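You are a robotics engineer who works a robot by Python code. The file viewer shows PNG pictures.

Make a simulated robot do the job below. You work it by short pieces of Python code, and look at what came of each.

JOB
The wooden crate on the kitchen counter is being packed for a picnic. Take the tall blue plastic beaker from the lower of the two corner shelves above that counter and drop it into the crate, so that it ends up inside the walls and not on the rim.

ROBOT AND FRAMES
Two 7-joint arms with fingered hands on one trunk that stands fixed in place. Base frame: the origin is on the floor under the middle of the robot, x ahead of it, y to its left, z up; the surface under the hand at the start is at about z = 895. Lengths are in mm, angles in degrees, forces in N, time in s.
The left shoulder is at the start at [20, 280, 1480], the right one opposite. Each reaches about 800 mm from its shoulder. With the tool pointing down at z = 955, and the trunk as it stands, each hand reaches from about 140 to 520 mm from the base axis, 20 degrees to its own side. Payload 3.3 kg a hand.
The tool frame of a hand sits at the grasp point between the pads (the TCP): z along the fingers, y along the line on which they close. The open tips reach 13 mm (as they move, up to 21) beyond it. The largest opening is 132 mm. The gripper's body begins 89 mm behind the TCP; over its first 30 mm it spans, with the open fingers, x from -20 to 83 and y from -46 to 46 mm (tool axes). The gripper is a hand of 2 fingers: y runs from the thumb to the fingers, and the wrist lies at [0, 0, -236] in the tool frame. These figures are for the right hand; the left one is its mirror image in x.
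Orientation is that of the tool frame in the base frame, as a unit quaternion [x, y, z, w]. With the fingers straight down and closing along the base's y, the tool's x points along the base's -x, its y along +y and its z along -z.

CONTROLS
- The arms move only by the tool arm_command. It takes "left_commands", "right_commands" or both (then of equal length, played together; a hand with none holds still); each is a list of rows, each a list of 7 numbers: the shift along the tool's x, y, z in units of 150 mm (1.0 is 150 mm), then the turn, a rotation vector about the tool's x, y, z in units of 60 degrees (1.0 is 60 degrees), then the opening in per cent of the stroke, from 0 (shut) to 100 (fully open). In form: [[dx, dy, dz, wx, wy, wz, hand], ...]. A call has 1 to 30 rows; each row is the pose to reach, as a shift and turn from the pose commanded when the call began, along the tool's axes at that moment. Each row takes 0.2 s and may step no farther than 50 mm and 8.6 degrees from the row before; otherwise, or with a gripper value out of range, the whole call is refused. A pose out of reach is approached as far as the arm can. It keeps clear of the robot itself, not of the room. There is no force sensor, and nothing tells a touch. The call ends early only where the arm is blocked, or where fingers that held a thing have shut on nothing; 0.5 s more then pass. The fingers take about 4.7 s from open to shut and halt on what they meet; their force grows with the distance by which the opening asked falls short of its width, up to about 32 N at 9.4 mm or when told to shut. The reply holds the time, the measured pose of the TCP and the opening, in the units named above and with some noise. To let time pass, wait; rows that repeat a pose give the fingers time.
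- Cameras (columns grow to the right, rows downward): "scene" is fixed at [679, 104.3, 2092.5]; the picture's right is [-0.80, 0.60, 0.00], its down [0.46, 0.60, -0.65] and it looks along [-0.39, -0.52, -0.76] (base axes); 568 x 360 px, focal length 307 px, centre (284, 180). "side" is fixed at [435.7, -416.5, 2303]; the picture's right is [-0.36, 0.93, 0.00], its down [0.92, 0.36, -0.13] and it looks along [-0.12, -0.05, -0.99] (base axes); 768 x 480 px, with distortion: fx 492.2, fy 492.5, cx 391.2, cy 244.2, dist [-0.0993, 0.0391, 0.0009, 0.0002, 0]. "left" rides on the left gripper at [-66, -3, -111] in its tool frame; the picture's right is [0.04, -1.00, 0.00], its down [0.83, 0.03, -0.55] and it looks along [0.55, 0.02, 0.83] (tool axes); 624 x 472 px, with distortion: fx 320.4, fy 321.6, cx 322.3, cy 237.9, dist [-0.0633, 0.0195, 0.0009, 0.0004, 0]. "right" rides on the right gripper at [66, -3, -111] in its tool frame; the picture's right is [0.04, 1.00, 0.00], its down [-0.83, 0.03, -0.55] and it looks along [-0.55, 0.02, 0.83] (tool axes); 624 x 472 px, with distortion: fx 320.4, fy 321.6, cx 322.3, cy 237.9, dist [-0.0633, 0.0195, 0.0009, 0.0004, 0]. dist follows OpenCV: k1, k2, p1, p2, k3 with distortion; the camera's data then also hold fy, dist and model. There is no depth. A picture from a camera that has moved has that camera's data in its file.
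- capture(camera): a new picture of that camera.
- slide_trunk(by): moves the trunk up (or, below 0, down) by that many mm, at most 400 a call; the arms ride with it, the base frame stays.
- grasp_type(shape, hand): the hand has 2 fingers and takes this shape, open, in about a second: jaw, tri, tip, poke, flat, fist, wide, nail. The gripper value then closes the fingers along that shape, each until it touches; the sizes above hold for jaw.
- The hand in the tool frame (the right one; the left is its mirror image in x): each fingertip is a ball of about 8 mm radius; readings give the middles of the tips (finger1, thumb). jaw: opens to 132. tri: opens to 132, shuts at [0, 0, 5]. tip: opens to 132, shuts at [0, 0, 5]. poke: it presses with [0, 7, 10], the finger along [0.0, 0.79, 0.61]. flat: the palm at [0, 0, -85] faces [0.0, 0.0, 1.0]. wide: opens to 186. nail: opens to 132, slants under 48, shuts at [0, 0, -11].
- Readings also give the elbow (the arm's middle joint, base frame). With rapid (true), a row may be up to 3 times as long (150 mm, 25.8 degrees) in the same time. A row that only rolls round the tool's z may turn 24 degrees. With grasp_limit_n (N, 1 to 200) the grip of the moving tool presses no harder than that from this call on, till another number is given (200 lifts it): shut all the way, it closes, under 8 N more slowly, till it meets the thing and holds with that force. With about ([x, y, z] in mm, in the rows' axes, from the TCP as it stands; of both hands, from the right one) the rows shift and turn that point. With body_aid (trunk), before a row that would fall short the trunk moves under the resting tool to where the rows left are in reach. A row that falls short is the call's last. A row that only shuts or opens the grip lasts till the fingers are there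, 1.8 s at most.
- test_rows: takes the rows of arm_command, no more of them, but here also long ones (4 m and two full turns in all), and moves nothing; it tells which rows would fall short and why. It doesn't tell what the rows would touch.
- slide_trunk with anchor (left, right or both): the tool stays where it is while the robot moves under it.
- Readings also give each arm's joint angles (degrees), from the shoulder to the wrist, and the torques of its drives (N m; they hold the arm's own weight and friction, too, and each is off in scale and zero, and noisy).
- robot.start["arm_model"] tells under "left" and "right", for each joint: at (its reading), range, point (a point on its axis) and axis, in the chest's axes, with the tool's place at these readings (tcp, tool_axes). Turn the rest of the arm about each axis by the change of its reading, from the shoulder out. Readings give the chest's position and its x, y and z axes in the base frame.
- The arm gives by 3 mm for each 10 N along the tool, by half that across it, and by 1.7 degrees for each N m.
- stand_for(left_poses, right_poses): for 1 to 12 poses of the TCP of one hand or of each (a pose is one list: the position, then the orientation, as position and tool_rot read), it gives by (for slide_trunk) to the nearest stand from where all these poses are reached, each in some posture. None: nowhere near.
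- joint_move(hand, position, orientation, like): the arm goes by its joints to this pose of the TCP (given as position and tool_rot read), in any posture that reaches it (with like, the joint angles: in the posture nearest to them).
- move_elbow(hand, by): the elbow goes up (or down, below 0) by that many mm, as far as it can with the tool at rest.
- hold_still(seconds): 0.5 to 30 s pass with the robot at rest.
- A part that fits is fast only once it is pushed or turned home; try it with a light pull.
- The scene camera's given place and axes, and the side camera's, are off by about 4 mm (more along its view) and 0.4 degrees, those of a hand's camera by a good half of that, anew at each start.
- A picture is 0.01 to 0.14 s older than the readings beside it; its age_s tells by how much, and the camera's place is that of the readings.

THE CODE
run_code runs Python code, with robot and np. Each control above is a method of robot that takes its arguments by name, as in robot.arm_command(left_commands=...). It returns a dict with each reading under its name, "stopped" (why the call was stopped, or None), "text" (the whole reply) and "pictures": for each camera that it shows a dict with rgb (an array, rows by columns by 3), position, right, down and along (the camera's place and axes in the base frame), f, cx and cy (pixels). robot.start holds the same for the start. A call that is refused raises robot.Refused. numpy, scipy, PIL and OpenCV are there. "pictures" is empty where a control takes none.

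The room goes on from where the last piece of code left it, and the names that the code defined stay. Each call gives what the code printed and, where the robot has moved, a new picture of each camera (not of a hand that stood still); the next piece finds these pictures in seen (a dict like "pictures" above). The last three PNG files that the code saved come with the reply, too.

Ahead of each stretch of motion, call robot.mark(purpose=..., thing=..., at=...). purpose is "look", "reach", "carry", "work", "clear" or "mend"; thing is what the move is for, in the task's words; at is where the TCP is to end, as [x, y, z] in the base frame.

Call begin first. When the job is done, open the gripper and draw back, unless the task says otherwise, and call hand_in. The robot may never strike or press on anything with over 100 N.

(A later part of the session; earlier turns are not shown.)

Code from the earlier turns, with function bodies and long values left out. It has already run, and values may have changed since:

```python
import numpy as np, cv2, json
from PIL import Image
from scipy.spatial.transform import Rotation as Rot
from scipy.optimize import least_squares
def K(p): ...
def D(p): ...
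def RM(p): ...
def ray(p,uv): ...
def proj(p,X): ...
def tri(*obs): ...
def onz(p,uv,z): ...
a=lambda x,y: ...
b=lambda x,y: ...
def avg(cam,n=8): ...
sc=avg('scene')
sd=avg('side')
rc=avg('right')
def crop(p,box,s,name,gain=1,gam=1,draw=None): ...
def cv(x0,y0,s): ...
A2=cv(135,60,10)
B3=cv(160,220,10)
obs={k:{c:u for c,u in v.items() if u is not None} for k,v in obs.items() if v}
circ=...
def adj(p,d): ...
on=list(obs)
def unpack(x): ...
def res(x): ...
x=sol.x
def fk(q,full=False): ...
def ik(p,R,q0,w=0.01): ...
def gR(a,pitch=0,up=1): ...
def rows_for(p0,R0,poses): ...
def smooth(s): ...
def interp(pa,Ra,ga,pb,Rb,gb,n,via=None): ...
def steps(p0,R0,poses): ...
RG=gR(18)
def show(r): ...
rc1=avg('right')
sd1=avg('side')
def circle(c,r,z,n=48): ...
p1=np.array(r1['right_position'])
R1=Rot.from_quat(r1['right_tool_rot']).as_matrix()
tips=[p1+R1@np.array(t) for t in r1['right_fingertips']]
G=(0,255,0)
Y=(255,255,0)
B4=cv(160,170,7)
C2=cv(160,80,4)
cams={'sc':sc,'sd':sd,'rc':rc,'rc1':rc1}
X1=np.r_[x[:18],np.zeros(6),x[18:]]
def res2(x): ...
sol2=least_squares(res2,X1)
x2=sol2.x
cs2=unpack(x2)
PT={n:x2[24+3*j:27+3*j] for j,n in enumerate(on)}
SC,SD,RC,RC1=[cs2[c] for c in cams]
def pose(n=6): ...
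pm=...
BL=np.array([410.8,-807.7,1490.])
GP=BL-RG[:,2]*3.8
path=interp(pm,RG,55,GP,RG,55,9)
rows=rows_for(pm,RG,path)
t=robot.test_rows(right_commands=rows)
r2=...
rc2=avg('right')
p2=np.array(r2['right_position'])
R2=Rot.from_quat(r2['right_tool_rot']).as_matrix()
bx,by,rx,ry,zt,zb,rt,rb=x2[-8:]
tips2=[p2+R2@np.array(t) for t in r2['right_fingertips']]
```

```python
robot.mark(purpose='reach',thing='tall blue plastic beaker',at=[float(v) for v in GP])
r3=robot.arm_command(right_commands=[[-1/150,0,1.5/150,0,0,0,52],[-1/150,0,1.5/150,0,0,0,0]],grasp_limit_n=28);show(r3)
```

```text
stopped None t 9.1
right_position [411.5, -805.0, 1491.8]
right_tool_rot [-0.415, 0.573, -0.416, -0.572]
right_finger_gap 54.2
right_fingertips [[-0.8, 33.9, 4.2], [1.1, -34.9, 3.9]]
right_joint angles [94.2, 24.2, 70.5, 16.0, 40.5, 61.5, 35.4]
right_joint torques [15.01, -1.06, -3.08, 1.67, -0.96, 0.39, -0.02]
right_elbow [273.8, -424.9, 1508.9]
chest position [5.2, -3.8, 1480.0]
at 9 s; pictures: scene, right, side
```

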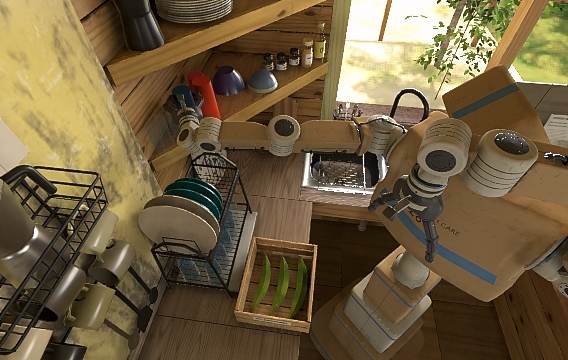

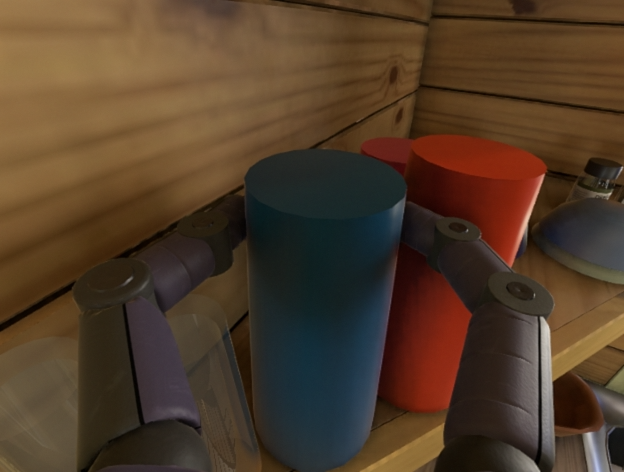

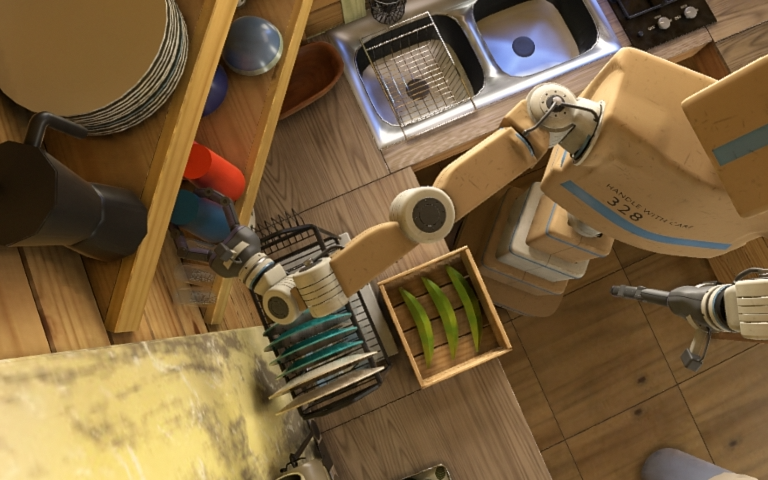

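```python
Cc=np.mean([PT[k] for k in 'ABCD'],0)
U=(PT['D']-PT['A']+PT['C']-PT['B']);U[2]=0;U/=np.linalg.norm(U);V=np.cross([0,0,1],U)
print(Cc,U.round(3).tolist(),[((PT[k]-Cc)@U).round() for k in 'ABCD'],[((PT[k]-Cc)@V).round() for k in 'ABCD'])
def rect(p,z,s=2,L=170):
    g=(np.arange(2*L*s)+.5)/s-L;uu,vv=np.meshgrid(g,-g)
    X=Cc[None,:]+uu.reshape(-1,1)*U+vv.reshape(-1,1)*V;X[:,2]=z
    uv=proj(p,X).astype(np.float32).reshape(len(g),len(g),2)
    im=cv2.remap(np.clip(255*(p['rgb']/255.)**.7,0,255).astype(np.uint8),uv[...,0],uv[...,1],cv2.INTER_CUBIC)
    for a_ in range(-150,151,50):
        for b_ in range(-150,151,50): cv2.circle(im,((a_+L)*s,(L-b_)*s),2 if (a_ or b_) else 5,(255,255,255),1)
    return im
Image.fromarray(np.vstack([np.hstack([rect(SD,z),rect(RC,z)]) for z in(930,908)])).save('a.png')
p3=np.array(r3['right_position'])
RP=np.array([-U,np.cross([0,0,-1],-U),[0,0,-1]]).T
out=np.array([-.253,.967,0])
PL=Cc-U*55-V*20;PL[2]=985
print(np.degrees(Rot.from_matrix(RG.T@RP).magnitude()),PL)
E=p3+[0,0,48]+out*100
test=[(p3+[0,0,45],RG,0),(E,RG,0)]+interp(E,RG,0,PL+[0,0,90],RP,0,22,via=np.array([PL[0],PL[1]-20,1480]))+[(PL,RP,0)]
print(steps(E,RG,test[2:-1]))
print(robot.test_rows(right_commands=rows_for(p3,RG,test))['text'])
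q=np.array(r3['right_joint angles'])
for p,R,g in test:
    q,e=ik(p,R,q);pts=fk(q,True)[2];print(p,q,round(e,1),'elb',pts[3],'wr',pts[5],'end',p-R[:,0]*140)
```

```text
[ 405.1 -279.9  996.1] [0.717, 0.697, 0.0] [np.float64(-149.0), np.float64(-149.0), np.float64(149.0), np.float64(149.0)] [np.float64(-131.0), np.float64(131.0), np.float64(129.0), np.float64(-129.0)]
93.31097533859098 [ 379.6 -332.6  985. ]
[np.float64(41.2565508263613), np.float64(6.344585475689325)]
right hand would fall short: row 10, 11, 12, 13, 14, 15, 16, 17, 18, 19, 20, 21, 22, 23, 24, 25 (row 10: the arm would meet the robot's body; short by 25.0 mm and 4.0 degrees; another posture of the arm reaches the last pose; with body_aid the robot looks for a place from which the rows are in reach)
right fingertips at the last pose, as now bent (base frame): [[355.0, -306.0, 981.0], [403.0, -356.0, 981.0]]
[ 411.5 -805.  1536.8] [98.9 25.6 76.6 13.9 26.6 65.9 17.9] 0.0 elb [ 266.8 -430.1 1525.5] wr [ 484.5 -580.3 1536.8] end [ 411.5 -805.  1396.8]
[ 386.2 -708.3 1539.8] [104.7  19.8  57.8   2.   84.   62.4  69.9] 11.5 elb [ 273.3 -400.8 1562.3] wr [ 472.6 -489.1 1541.6] end [ 386.2 -708.3 1399.8]
[ 386.1 -704.  1539.1] [105.2  19.8  61.5   2.   84.   65.7  69.5] 12.3 elb [ 272.8 -401.5 1562.9] wr [ 474.  -485.4 1543.3] end [ 386.8 -702.9 1399.1]
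[ 385.9 -691.9 1536.8] [106.4  19.7  71.5   2.   84.   74.8  68.7] 14.7 elb [ 271.8 -403.1 1563.6] wr [ 478.  -474.8 1547.9] end [ 388.6 -687.5 1396.9]
[ 385.5 -673.1 1532.8] [107.7  19.8  86.7   2.   84.   88.4  68.3] 18.0 elb [ 271.5 -404.8 1562. ] wr [ 483.6 -458.5 1554.7] end [ 391.6 -663.6 1393.3]
[ 385.1 -648.9 1526.8] [108.4  20.1 106.8   2.   84.  106.   69.3] 21.5 elb [ 273.4 -405.1 1555.5] wr [ 489.7 -437.7 1562.9] end [ 395.5 -632.7 1388.1]
[ 384.6 -620.6 1518.1] [109.5  17.3 119.    6.8  84.  115.   72.1] 26.2 elb [ 279.8 -389.7 1557.6] wr [ 496.7 -415.5 1571.3] end [ 400.5 -596.4 1381.1]
[ 384.  -589.6 1506.5] [ 94.4 -16.5  58.8  66.4  69.6  49.9  39.1] 0.0 elb [ 304.2 -220.1 1516.5] wr [ 467.2 -378.5 1572.4] end [ 406.3 -556.5 1372.3]
[ 383.4 -557.3 1491.4] [ 98.3 -19.9  64.8  66.5  73.3  54.   44.6] 0.0 elb [ 297.8 -204.3 1533. ] wr [ 467.5 -353.8 1577.1] end [ 412.8 -514.6 1361.3]
[ 382.8 -524.8 1472.7] [102.6 -22.8  72.4  66.8  76.7  57.6  51.2] 0.0 elb [ 290.3 -191.5 1549.2] wr [ 466.6 -331.2 1579. ] end [ 419.8 -472.5 1348.2]
[ 382.2 -493.3 1450.1] [106.4 -23.   79.5  63.8  84.   59.6  62.7] 2.8 elb [ 286.1 -191.4 1564. ] wr [ 467.3 -313.5 1578. ] end [ 427.2 -431.4 1332.8]
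[ 381.7 -463.6 1423.7] [111.5 -23.   92.4  63.4  84.   64.   70.4] 8.3 elb [ 280.1 -191.9 1581.4] wr [ 469.9 -300.7 1573.1] end [ 434.7 -392.9 1315.1]
[ 381.2 -436.5 1393.7] [113.8 -23.  100.6  64.5  84.   64.   76.3] 13.1 elb [ 277.3 -191.4 1588. ] wr [ 470.2 -291.7 1562.8] end [ 442.  -357.8 1295.2]
[ 380.8 -412.5 1360.5] [113.9 -23.  105.1  66.1  84.   60.5  80.3] 18.8 elb [ 277.8 -191.  1586.5] wr [ 470.  -288.1 1547.2] end [ 449.  -326.9 1273.2]
[ 380.5 -392.  1324.7] [112.2 -23.  106.7  67.8  84.   54.3  82.5] 25.2 elb [ 281.1 -190.8 1577.8] wr [ 469.4 -290.  1526.3] end [ 455.5 -300.9 1249.4]
[ 380.2 -374.9 1287.2] [108.9 -23.  105.9  69.8  84.   46.3  83.1] 31.4 elb [ 286.2 -190.9 1563.1] wr [ 467.1 -297.1 1500.6] end [ 461.2 -279.8 1224.2]
[ 380.  -361.4 1249.1] [128.6 -23.  147.   98.3  27.8  45.1  50.3] 4.3 elb [ 249.1 -180.  1632.4] wr [ 425.5 -289.7 1469.1] end [ 466.2 -263.5 1198.3]
[ 379.8 -351.1 1211.4] [125.2 -22.7 147.  101.1  30.3  36.1  52.9] 0.0 elb [ 258.1 -181.3 1618.7] wr [ 413.4 -292.7 1437.9] end [ 470.3 -251.7 1172.3]
[ 379.7 -343.7 1175.5] [121.  -20.9 147.  102.1  31.9  28.1  54. ] 0.0 elb [ 270.2 -190.  1602.5] wr [ 404.4 -301.6 1406.7] end [ 473.6 -243.7 1147.3]
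[ 379.6 -338.6 1143. ] [116.6 -18.8 147.  102.2  33.1  21.2  54.4] 0.0 elb [ 281.5 -200.1 1584.6] wr [ 396.3 -310.8 1377. ] end [ 476.  -238.9 1124.2]
[ 379.6 -335.5 1115.2] [112.5 -16.8 147.  101.5  34.1  15.6  54.4] 0.0 elb [ 290.8 -210.3 1566.6] wr [ 389.4 -319.3 1350.7] end [ 477.8 -236.4 1104.3]
[ 379.6 -333.7 1093.7] [109.1 -15.  147.  100.5  34.9  11.5  54.3] 0.0 elb [ 297.3 -219.1 1551.1] wr [ 384.1 -326.3 1329.8] end [ 479.  -235.3 1088.7]
[ 379.6 -332.9 1079.9] [106.9 -13.8 147.   99.5  35.5   9.1  54.2] 0.0 elb [ 301.1 -225.1 1540.4] wr [ 380.7 -330.9 1316.1] end [ 479.7 -235.1 1078.6]
[ 379.6 -332.6 1075. ] [106.  -13.4 147.   99.2  35.7   8.2  54.2] 0.0 elb [ 302.3 -227.3 1536.5] wr [ 379.6 -332.6 1311.3] end [ 480. -235. 1075.]
[ 379.6 -332.6  985. ] [ 89.8 -11.  147.   84.6  33.1   4.3  59.8] 0.0 elb [ 308.7 -239.  1455.2] wr [ 379.6 -332.6 1221.3] end [ 480. -235.  985.]
at 9 s; pictures: scene, side, a.png
```

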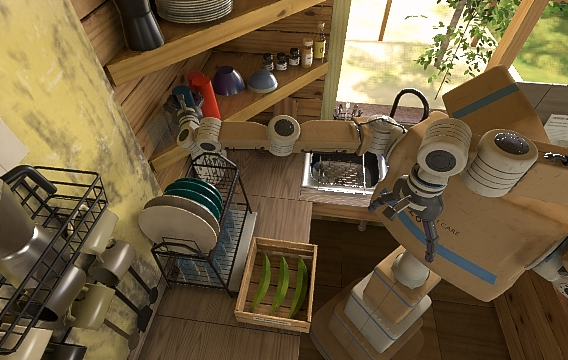

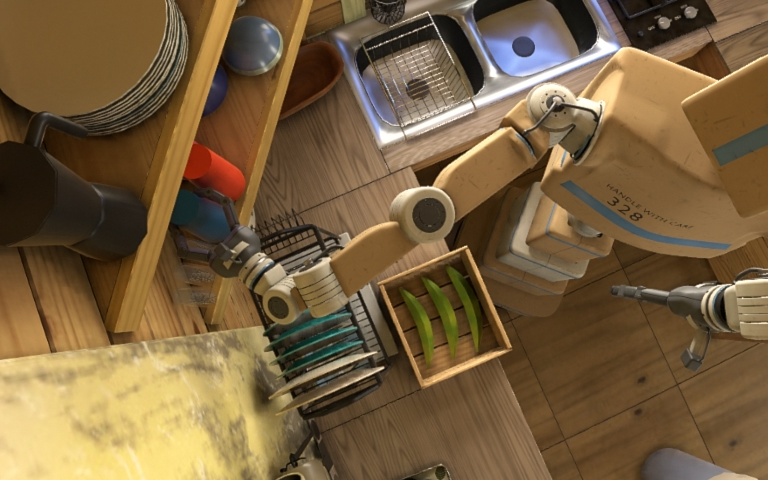

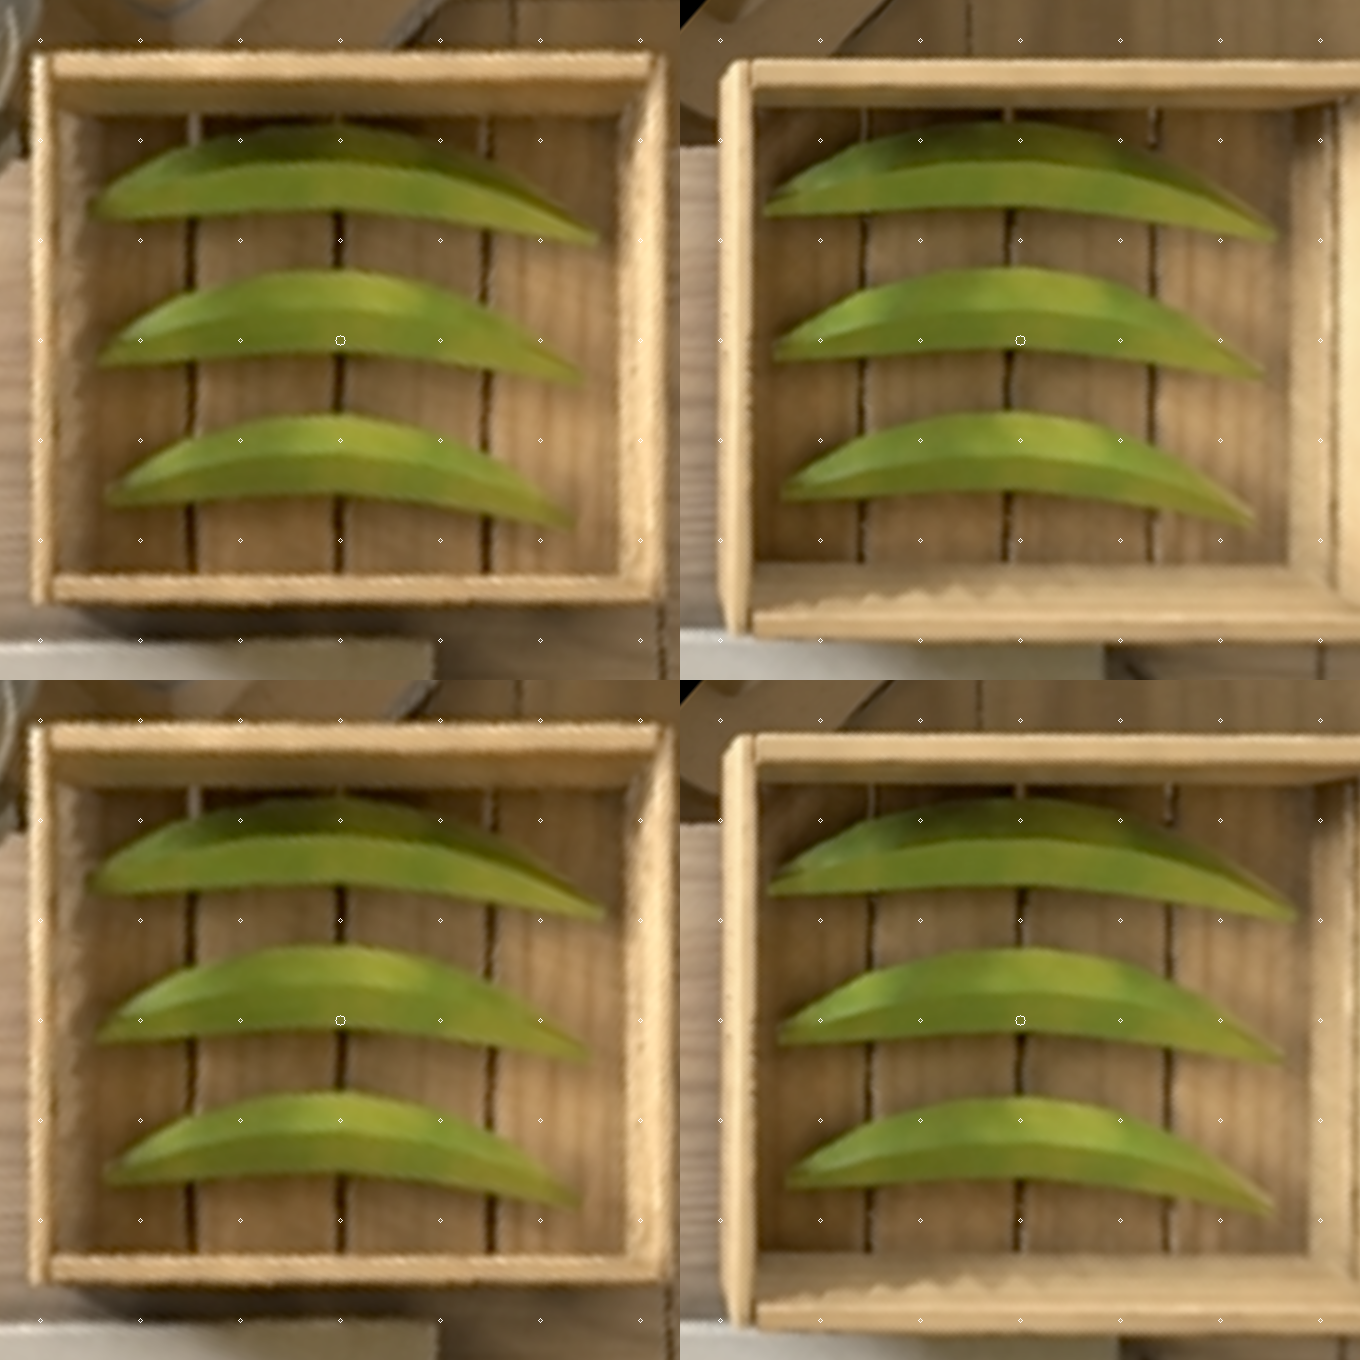

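```python
import itertools,time
uvz=lambda P:np.array([(P-Cc)@U,(P-Cc)@V,P[2]])
print('plates near',[uvz(onz(SD,u,1255)) for u in[(384,368),(377,353),(362,341),(344,304)]],'far',[uvz(onz(SD,u,1330)) for u in[(276,413),(264,334)]])
print('rack handle',uvz(tri((SD,(302,226)),(RC1,(345,414)))[0]),uvz(tri((SD,(277,231)),(RC1,(287,414)))[0]))
def clear(p,R):
    # distance of beaker / hand spheres to boxes round the rack and the plates
    sph=[(p+R[:,2]*5-R[:,0]*d,r) for d,r in((0,37),(60,38),(110,45),(135,42))]+[(p-R[:,2]*50+R[:,1]*s*55,14) for s in(1,-1)]+[(p-R[:,2]*120,48),(p-R[:,2]*111+R[:,0]*66,25),(p-R[:,2]*236,70)]
    boxes=[((-330,-470,900),(130,-200,1290)),((-130,-470,900),(90,-180,1390))]
    m=1e9
    for c,r in sph:
        c=uvz(c)
        for lo,hi in boxes: m=min(m,np.linalg.norm(np.maximum(0,np.maximum(np.array(lo)-c,c-np.array(hi))))-r)
    return m
aP=np.degrees(np.arctan2(U[0],U[1]));print(aP,np.abs(gR(aP,90)-RP).max())
PL=Cc-U*62-V*23;PL[2]=985
AB=PL+[0,0,85]
def carry(E,aE,c1,c2,pw,amid,n=22):
    o=[]
    for i in range(1,n+1):
        s=smooth(i/n);p=(1-s)**3*E+3*s*(1-s)**2*c1+3*s*s*(1-s)*c2+s**3*AB
        o.append((p,gR(aE+(aP-aE)*s+amid*4*s*(1-s),90*(s+pw*s*(1-s))),0))
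    return o
t0=time.time();found=[]
for aE,dx,dz,pw,amid in itertools.product((18,5),(0,50,100),(0,-80),(-.7,0,.7),(0,-25)):
    c1=E+out*120+[dx*.7,0,0];c2=AB+[dx*.6,0,330+dz]
    pa=carry(E,aE,c1,c2,pw,amid)
    cl=min(clear(p,R) for p,R,g in pa)
    if cl<35: continue
    tx=robot.test_rows(right_commands=rows_for(p3,RG,[(p3+[0,0,45],RG,0),(p3+[0,0,48]+out*45,RG,0),(E,gR(aE),0)]+pa+[(PL-[0,0,15],RP,0)]))['text']
    print(aE,dx,dz,pw,amid,round(cl),tx.split('\n')[0][tx.find('(row'):][:70] if 'short' in tx else 'OK')
    if time.time()-t0>100: break
```

```text
plates near [array([  36.6, -183.3, 1255. ]), array([   2.3, -184.8, 1255. ]), array([ -32.9, -204.4, 1255. ]), array([-119.2, -210. , 1255. ])] far [array([  28.3, -405.7, 1330. ]), array([-122.1, -371.6, 1330. ])]
rack handle [-282.3 -268.9 1350.4] [-250.8 -290.6 1435.5]
45.81123913012226 6.123233995736766e-17
at 9 s; pictures: none, as the robot has not moved
```

```python
def onu(p,uv,u):
    o,d=ray(p,uv);return o+d*(u-(o-Cc)@U)/(d@U)
print('handle',[uvz(onu(SC,u,-307)) for u in A2([(685,935),(830,942),(570,1035)])],[uvz(onu(RC1,u,-307)) for u in [(287,414),(345,414)]])
print('plate tops',[uvz(onu(SC,uv,u)) for uv,u in [((172,206),35),((175,195.5),0),((190,177),-120),((139,222),35),((217,240),35)]])
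pa=carry(E,18,E+out*120,AB+[0,0,330],0,0)
for p,R,g in pa: print(uvz(p),uvz(p-R[:,0]*140),round(clear(p,R)))
```

```text
handle [array([-307. , -333.5, 1280.5]), array([-307. , -276.6, 1285.2]), array([-307. , -393.4, 1217. ])] [array([-307. , -385.1, 1235.9]), array([-307. , -325.5, 1292. ])]
plate tops [array([  35. , -277.1, 1424.3]), array([  -0. , -282.5, 1424. ]), array([-120. , -297.7, 1362.1]), array([  35. , -411.3, 1315.3]), array([  35. , -179.9, 1269. ])]
[-311.  -292.1 1539.8] [-309.9 -291.5 1399.8] 73
[-307.8 -286.6 1539.6] [-303.2 -284.3 1399.7] 72
[-302.1 -277.7 1538.7] [-292.2 -272.7 1399.2] 72
[-293.9 -265.5 1536.6] [-276.6 -257.3 1397.9] 70
[-282.7 -250.1 1532.4] [-256.5 -238.4 1395.4] 67
[-268.5 -232.  1525.5] [-232.  -216.7 1391.2] 63
[-251.4 -211.5 1515.1] [-203.5 -193.  1384.9] 38
[-231.9 -189.3 1500.6] [-171.8 -168.1 1375.9] 7
[-210.3 -165.9 1481.4] [-137.9 -142.9 1363.8] -4
[-187.7 -142.3 1457.5] [-103.1 -118.4 1348.5] 10
[-164.9 -119.4 1428.7] [ -68.8  -95.6 1329.7] 32
[-142.9  -97.8 1395.3] [ -36.3  -75.2 1307.4] 42
[-122.7  -78.5 1357.9] [  -6.9  -57.8 1281.9] 39
[-105.   -61.9 1317.4] [  18.4  -43.8 1253.7] 53
[ -90.4  -48.5 1274.9] [  39.   -33.4 1223.5] 65
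[ -79.1  -38.3 1232. ] [  54.6  -26.4 1192.4] 74
[ -71.2  -31.1 1190.4] [  65.6  -22.4 1161.7] 81
[ -66.1  -26.6 1152. ] [  72.4  -20.8 1132.9] 85
[ -63.4  -24.3 1118.7] [  76.1  -20.8 1107.6] 86
[ -62.3  -23.3 1092.7] [  77.6  -21.7 1087.6] 87
[ -62.   -23.  1075.9] [  78.   -22.6 1074.6] 87
[ -62.  -23. 1070.] [  78.  -23. 1070.] 87
at 9 s; pictures: none, as the robot has not moved
```

```python
def clear(p,R):
    sph=[(p+R[:,2]*5-R[:,0]*d,r) for d,r in((0,37),(60,38),(110,45),(135,42))]+[(p-R[:,2]*50+R[:,1]*s*55,14) for s in(1,-1)]+[(p-R[:,2]*120,48),(p-R[:,2]*111+R[:,0]*66,25),(p-R[:,2]*236,70)]
    boxes=[((-330,-470,900),(130,-200,1220)),((-320,-400,900),(-295,-230,1292)),((85,-400,900),(130,-230,1292))]
    m=1e9
    for c,r in sph:
        c=uvz(c)
        for lo,hi in boxes: m=min(m,np.linalg.norm(np.maximum(0,np.maximum(np.array(lo)-c,c-np.array(hi))))-r)
        for u0,u1,v,z,rr in((-15,55,-300,1285,135),(-130,-15,-300,1255,110)):
            m=min(m,np.hypot(max(0,u0-c[0],c[0]-u1),max(0,np.hypot(c[1]-v,c[2]-z)-rr))-r)
    return m
t0=time.time()
for aE,dx,dz,pw,amid in itertools.product((18,5),(-40,0,40),(0,-80),(-.7,0,.7),(0,-25)):
    c1=E+out*120+[dx*.7,0,0];c2=AB+[dx*.6,0,330+dz]
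    pa=carry(E,aE,c1,c2,pw,amid)
    cl=min(clear(p,R) for p,R,g in pa)
    if cl<40: continue
    tx=robot.test_rows(right_commands=rows_for(p3,RG,[(p3+[0,0,45],RG,0),(p3+[0,0,48]+out*45,RG,0),(E,gR(aE),0)]+pa+[(PL-[0,0,15],RP,0)]))['text']
    print(aE,dx,dz,pw,amid,round(cl),tx.split('\n')[0][tx.find('(row'):][:80] if 'short' in tx else 'OK')
    if time.time()-t0>100: break
print(time.time()-t0)
```

```text
18 -40 0 -0.7 0 51 (row 12: the arm would meet the robot's body; short by 8.0 mm and 1.0 degrees; a
18 -40 0 -0.7 -25 61 (row 12: the arm would meet the robot's body; short by 37.0 mm and 4.0 degrees; 
18 -40 0 0 0 53 (row 13: the arm would meet the robot's body; short by 29.0 mm and 5.0 degrees; 
18 -40 0 0 -25 68 (row 12: the arm would meet the robot's body; short by 33.0 mm and 5.0 degrees; 
18 -40 0 0.7 0 59 OK
18 -40 0 0.7 -25 70 (row 19: the arm would meet the robot's body; short by 22.0 mm and 3.0 degrees; 
18 -40 -80 -0.7 0 43 (row 12: the arm would meet the robot's body; short by 10.0 mm and 1.0 degrees; 
18 -40 -80 -0.7 -25 55 (row 12: the arm would meet the robot's body; short by 27.0 mm and 3.0 degrees; 
18 -40 -80 0 0 43 (row 13: the arm would meet the robot's body; short by 39.0 mm and 6.0 degrees; 
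18 -40 -80 0 -25 64 (row 12: the arm would meet the robot's body; short by 37.0 mm and 5.0 degrees; 
18 -40 -80 0.7 0 50 OK
18 -40 -80 0.7 -25 70 (row 18: the arm would meet the robot's body; short by 20.0 mm and 3.0 degrees; 
18 0 0 -0.7 -25 50 (row 12: the arm would meet the robot's body; short by 36.0 mm and 4.0 degrees; 
18 0 0 0 -25 59 (row 12: the arm would meet the robot's body; short by 36.0 mm and 6.0 degrees; 
18 0 0 0.7 0 48 OK
18 0 0 0.7 -25 67 OK
18 0 -80 -0.7 -25 42 (row 12: the arm would meet the robot's body; short by 26.0 mm and 3.0 degrees; 
18 0 -80 0 -25 52 (row 12: the arm would meet the robot's body; short by 35.0 mm and 5.0 degrees; 
18 0 -80 0.7 -25 62 OK
18 40 0 0 -25 45 (row 12: the arm would meet the robot's body; short by 25.0 mm and 4.0 degrees; 
18 40 0 0.7 -25 56 OK
18 40 -80 0.7 -25 49 OK
5 -40 0 -0.7 0 57 (row 12: the arm would meet the robot's body; short by 19.0 mm and 3.0 degrees; 
5 -40 0 -0.7 -25 61 (row 12: the arm would meet the robot's body; short by 37.0 mm and 4.0 degrees; 
5 -40 0 0 0 62 (row 12: the arm would meet the robot's body; short by 22.0 mm and 4.0 degrees; 
5 -40 0 0 -25 67 (row 12: the arm would meet the robot's body; short by 37.0 mm and 6.0 degrees; 
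5 -40 0 0.7 0 70 OK
5 -40 0 0.7 -25 70 (row 19: the arm would meet the robot's body; short by 31.0 mm and 4.0 degrees; 
5 -40 -80 -0.7 0 49 (row 12: the arm would meet the robot's body; short by 27.0 mm and 4.0 degrees; 
5 -40 -80 -0.7 -25 55 (row 12: the arm would meet the robot's body; short by 27.0 mm and 3.0 degrees; 
5 -40 -80 0 0 52 (row 12: the arm would meet the robot's body; short by 27.0 mm and 4.0 degrees; 
5 -40 -80 0 -25 64 (row 12: the arm would meet the robot's body; short by 40.0 mm and 6.0 degrees; 
5 -40 -80 0.7 0 61 OK
5 -40 -80 0.7 -25 69 (row 18: the arm would meet the robot's body; short by 33.0 mm and 5.0 degrees; 
5 0 0 -0.7 0 41 (row 12: the arm would meet the robot's body; short by 20.0 mm and 3.0 degrees; 
5 0 0 -0.7 -25 55 (row 12: the arm would meet the robot's body; short by 36.0 mm and 4.0 degrees; 
5 0 0 0 0 48 (row 12: the arm would meet the robot's body; short by 12.0 mm and 2.0 degrees; 
5 0 0 0 -25 67 (row 12: the arm would meet the robot's body; short by 34.0 mm and 5.0 degrees; 
5 0 0 0.7 0 57 OK
5 0 0 0.7 -25 70 (row 19: the arm would meet the robot's body; short by 6.0 mm and 1.0 degrees; a
5 0 -80 -0.7 -25 47 (row 12: the arm would meet the robot's body; short by 25.0 mm and 3.0 degrees; 
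5 0 -80 0 -25 60 (row 12: the arm would meet the robot's body; short by 37.0 mm and 5.0 degrees; 
5 0 -80 0.7 0 48 OK
5 0 -80 0.7 -25 69 (row 18: the arm would meet the robot's body; short by 13.0 mm and 2.0 degrees; 
5 40 0 0 -25 52 (row 12: the arm would meet the robot's body; short by 31.0 mm and 5.0 degrees; 
5 40 0 0.7 0 46 OK
5 40 0 0.7 -25 60 OK
5 40 -80 0 -25 45 (row 12: the arm would meet the robot's body; short by 37.0 mm and 5.0 degrees; 
5 40 -80 0.7 -25 56 OK
62.18520498275757
at 9 s; pictures: scene, side
```

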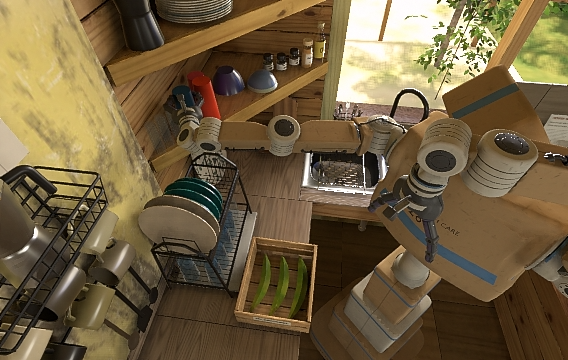

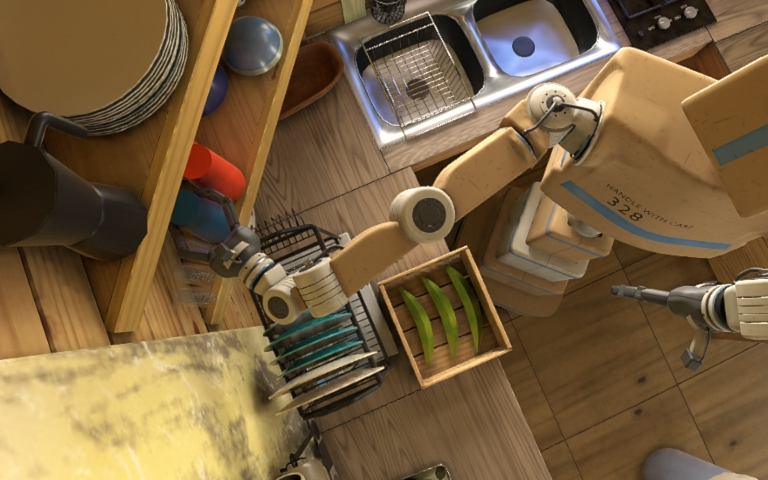

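```python
prof=[(3,0),(11,0),(23,0),(35,1),(43,4),(47,11),(48,22),(48,38),(48,58),(48,78),(48,93),(48,100)]
rows=rows_for(p3,RG,[(p3+[0,0,z]+out*o,RG,0) for z,o in prof])
robot.mark(purpose='carry',thing='tall blue plastic beaker',at=[float(v) for v in PL])
r4=robot.arm_command(right_commands=rows);show(r4);print(E)
crop(avg('side',4),(150,120,330,330),5,'a.png',gam=.7)
```

```text
stopped None t 11.9
right_position [387.5, -709.1, 1537.9]
right_tool_rot [0.414, -0.572, 0.416, 0.573]
right_finger_gap 53.9
right_fingertips [[-0.8, 33.9, 4.2], [1.1, -34.9, 3.9]]
right_joint angles [80.3, 7.1, 27.6, 54.1, 75.9, 23.1, 45.3]
right_joint torques [16.32, 0.64, -3.74, 3.21, -1.16, 0.67, -0.02]
right_elbow [306.2, -329.8, 1455.6]
chest position [5.5, -2.2, 1479.5]
[ 386.2 -708.3 1539.8]
at 12 s; pictures: scene, right, side, a.png
```

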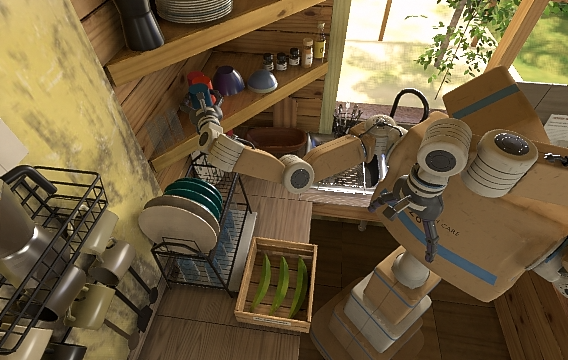

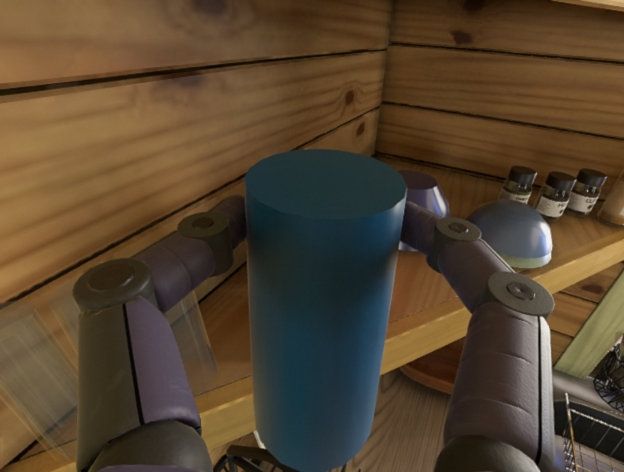

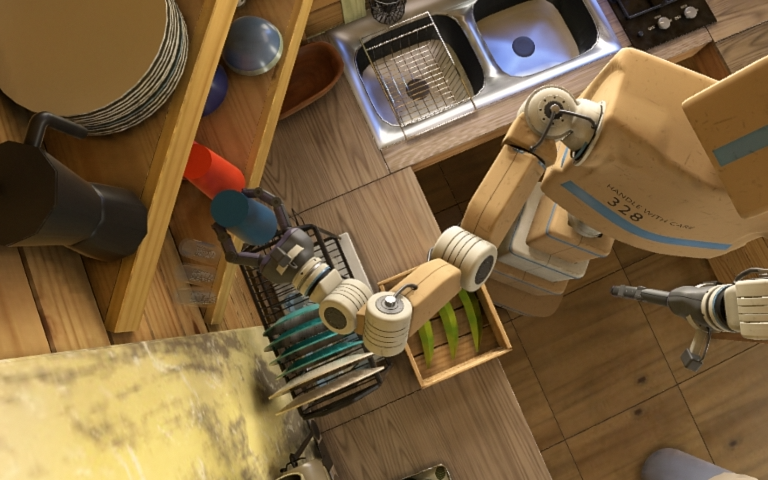

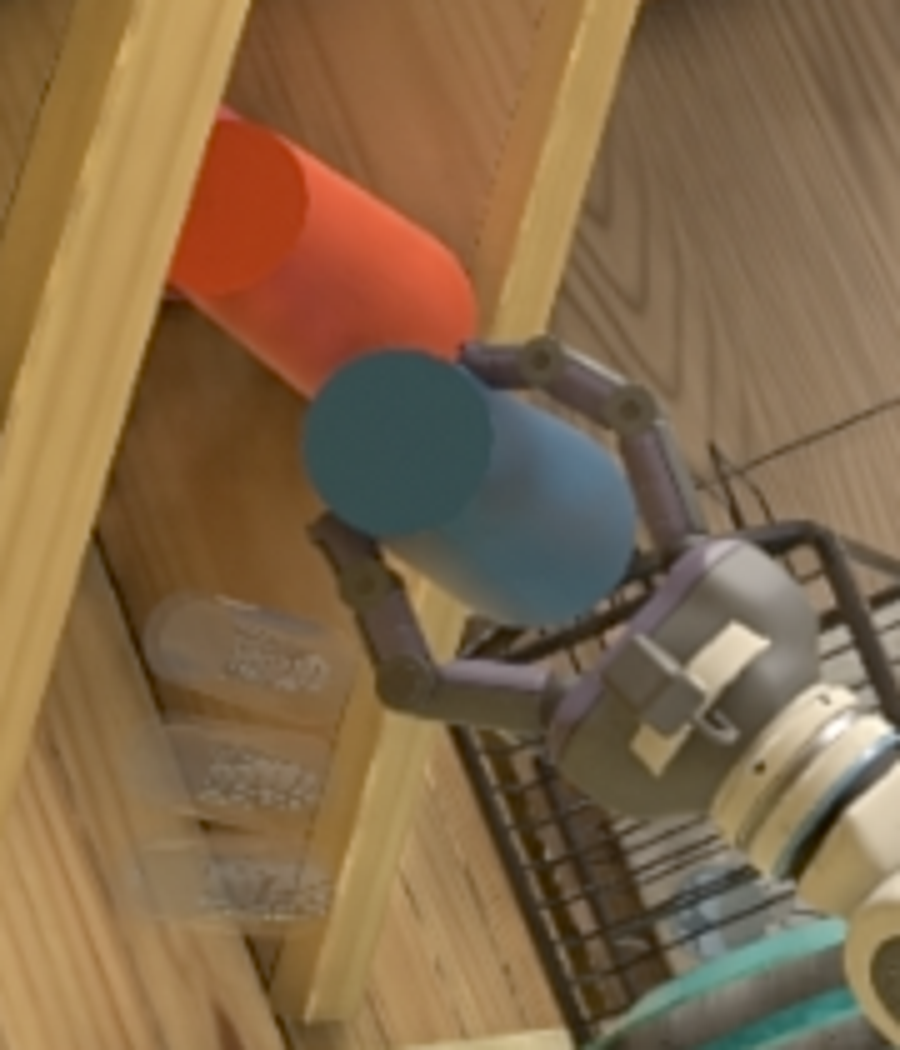

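```python
best=None
for dx,dz,pw,amid in[(0,0,.7,-15),(0,0,.85,-15),(0,0,.7,-25),(-40,0,.7,0),(40,0,.7,-25),(40,0,.9,-25)]:
    pa=carry(E,18,E+out*120+[dx*.7,0,0],AB+[dx*.6,0,330+dz],pw,amid,n=27)
    tx=robot.test_rows(right_commands=rows_for(E,RG,pa+[(PL-[0,0,20],RP,0)]))['text']
    cl=min(clear(p,R) for p,R,g in pa);print(dx,dz,pw,amid,cl,steps(E,RG,pa),tx[:150])
    if 'every row is in reach' in tx and cl>45: best=pa;break
if best:
    robot.mark(purpose='carry',thing='tall blue plastic beaker',at=[float(v) for v in PL])
    r5=robot.arm_command(right_commands=rows_for(E,RG,best));show(r5);print(AB)
```

```text
0 0 0.7 -15 59.24286160904535 [np.float64(38.476774340039405), np.float64(5.934417258361057)] every row is in reach
right fingertips at the last pose, as now bent (base frame): [[352.0, -313.0, 961.0], [400.0, -363.0, 961.0]]
stopped None t 20.1
right_position [375.2, -336.6, 1069.6]
right_tool_rot [-0.378, 0.926, -0.001, 0.001]
right_finger_gap 53.9
right_fingertips [[-0.8, 33.9, 4.2], [1.1, -34.9, 3.9]]
right_joint angles [104.9, -14.7, 144.9, 100.9, 37.6, 5.6, 54.0]
right_joint torques [14.04, -0.83, -4.02, -0.9, 0.01, -0.15, -0.08]
right_elbow [299.9, -221.5, 1532.7]
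chest position [4.9, -1.1, 1478.8]
[ 376.6 -339.6 1070. ]
at 20 s; pictures: scene, right, side
```

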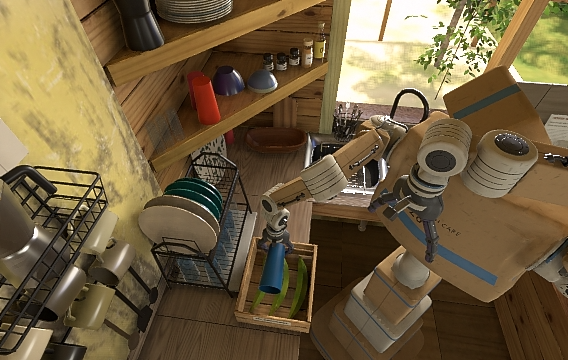

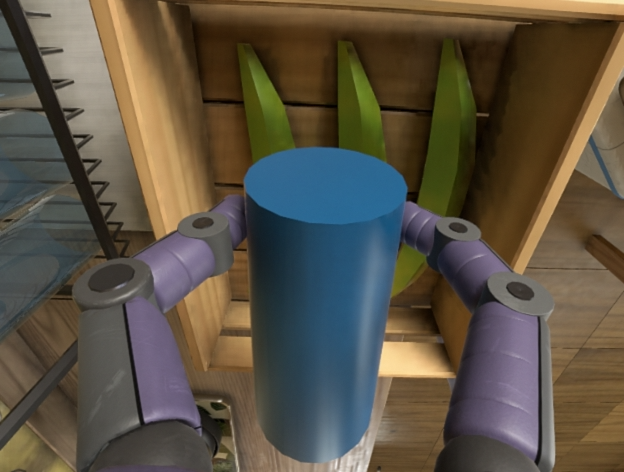

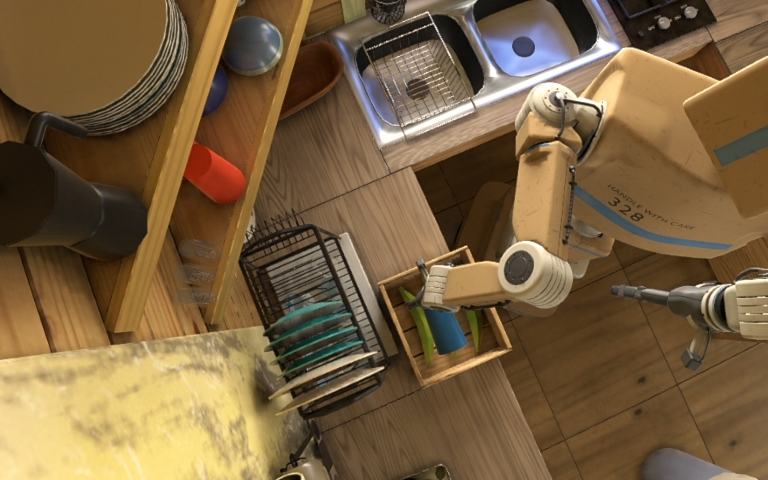

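```python
rc5=avg('right');RC5=adj(rc5,x2[18:24]);p5=np.array(r5['right_position'])
Image.fromarray(np.vstack([np.hstack([rect(SD,z),rect(RC5,z)]) for z in(943,907)])).save('a.png')
for n,u in(('b1n',(243,43)),('b2n',(345,41)),('b3n',(451,40))):
    print(n,uvz(tri((RC5,u),(SD,obs[n]['sd']),(SC,obs[n]['sc']),(RC,obs[n]['rc']))[0]))
print(uvz(p5))
```

```text
b1n [-117.9  -78.5  921.1]
b2n [-121.7   -7.4  909.6]
b3n [-125.9   66.7  922.8]
[ -60.9  -19.8 1069.6]
at 20 s; pictures: a.png
```

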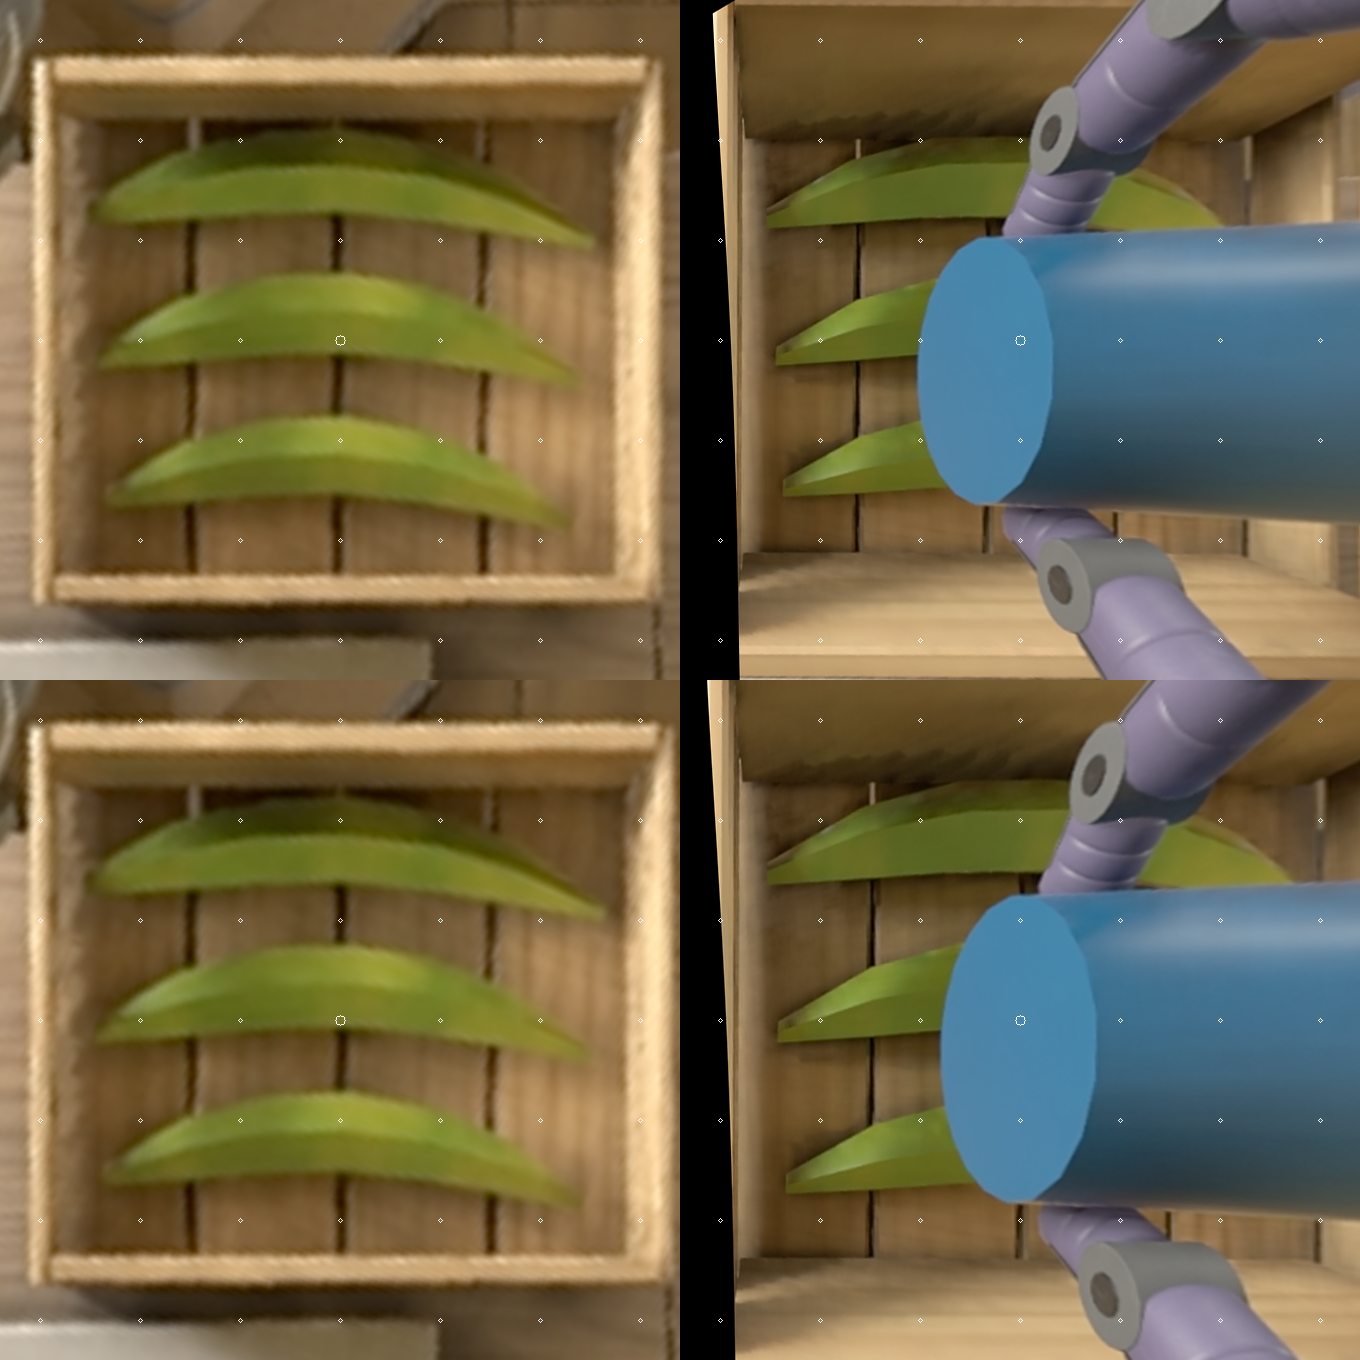

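```python
PL=Cc-U*66-V*21;PL[2]=974
rows=rows_for(p5,RP,interp(p5,RP,0,PL,RP,0,8))
tx=robot.test_rows(right_commands=rows)['text'];print(tx)
if 'every row is in reach' in tx:
    robot.mark(purpose='carry',thing='tall blue plastic beaker',at=[float(v) for v in PL])
    r6=robot.arm_command(right_commands=rows);show(r6);print(PL)
```

```text
every row is in reach
right fingertips at the last pose, as now bent (base frame): [[349.0, -318.0, 970.0], [397.0, -367.0, 970.0]]
stopped None t 22.0
right_position [372.1, -341.2, 973.8]
right_tool_rot [-0.376, 0.927, 0.001, -0.001]
right_finger_gap 53.9
right_fingertips [[-0.8, 33.9, 4.2], [1.1, -34.9, 3.9]]
right_joint angles [84.3, -15.3, 136.2, 84.4, 42.0, -1.4, 65.0]
right_joint torques [13.57, -1.01, -4.33, 0.04, -0.11, -0.12, -0.04]
right_elbow [300.2, -223.8, 1431.9]
chest position [6.1, -0.7, 1478.0]
[ 372.4 -341.   974. ]
at 22 s; pictures: scene, right, side
```

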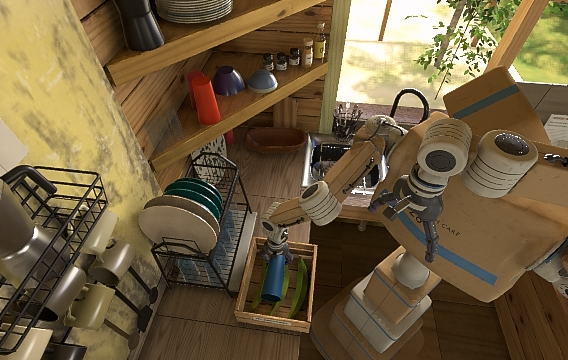

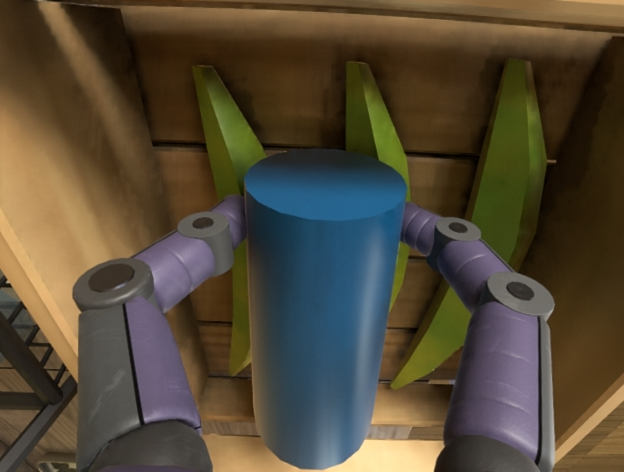

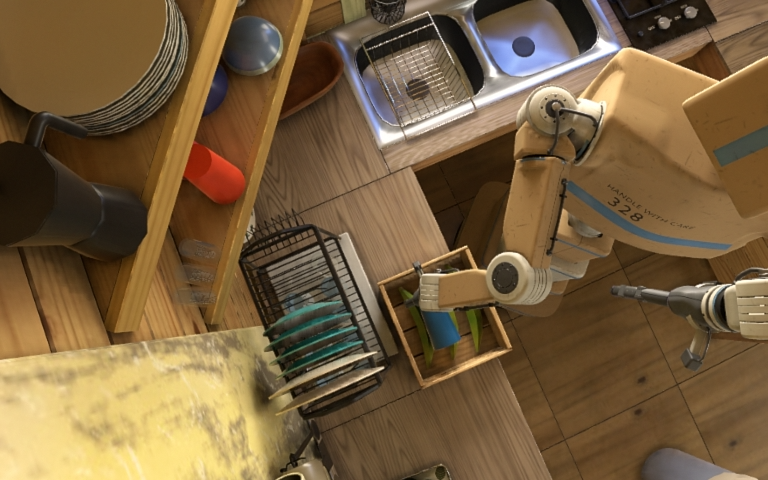

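```python
UP=PL+[10,0,175]
pth=[(PL,RP,68)]+interp(PL,RP,68,UP,RP,100,9)
rows=rows_for(PL,RP,pth)
tx=robot.test_rows(right_commands=rows)['text'];print(tx,clear(UP,RP))
if 'every row is in reach' in tx:
    robot.mark(purpose='clear',thing='tall blue plastic beaker',at=[float(v) for v in UP])
    r7=robot.arm_command(right_commands=rows);show(r7)
    scE=avg('scene',4);sdE=avg('side',4)
    crop(scE,(220,200,330,345),7,'a.png');crop(sdE,(360,230,530,400),6,'b.png')
    d=np.abs(sdE['rgb']*sd['rgb'].mean()/sdE['rgb'].mean()-sd['rgb']).max(2)
    d2=np.abs(scE['rgb']*sc['rgb'].mean()/scE['rgb'].mean()-sc['rgb']).max(2)
    Image.fromarray(np.clip(np.vstack([d,cv2.resize(d2,(768,487))])*3,0,255).astype(np.uint8)).save('c.png')
```

```text
every row is in reach
right fingertips at the last pose, as now bent (base frame): [[359.0, -317.0, 1145.0], [407.0, -367.0, 1145.0]] 90.91206697808437
stopped None t 25.4
right_position [382.8, -340.9, 1148.0]
right_tool_rot [-0.377, 0.926, -0.001, 0.001]
right_finger_gap 130.8
right_fingertips [[-0.2, 73.7, 5.6], [-0.3, -75.3, 3.9]]
right_joint angles [115.0, -18.8, 137.1, 106.0, 47.3, 13.0, 53.5]
right_joint torques [13.27, -0.46, -4.4, -1.45, 0.05, 0.04, -0.03]
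right_elbow [282.0, -204.4, 1579.5]
chest position [4.7, -0.4, 1480.4]
at 25 s; pictures: scene, right, side, a.png, b.png, c.png
```

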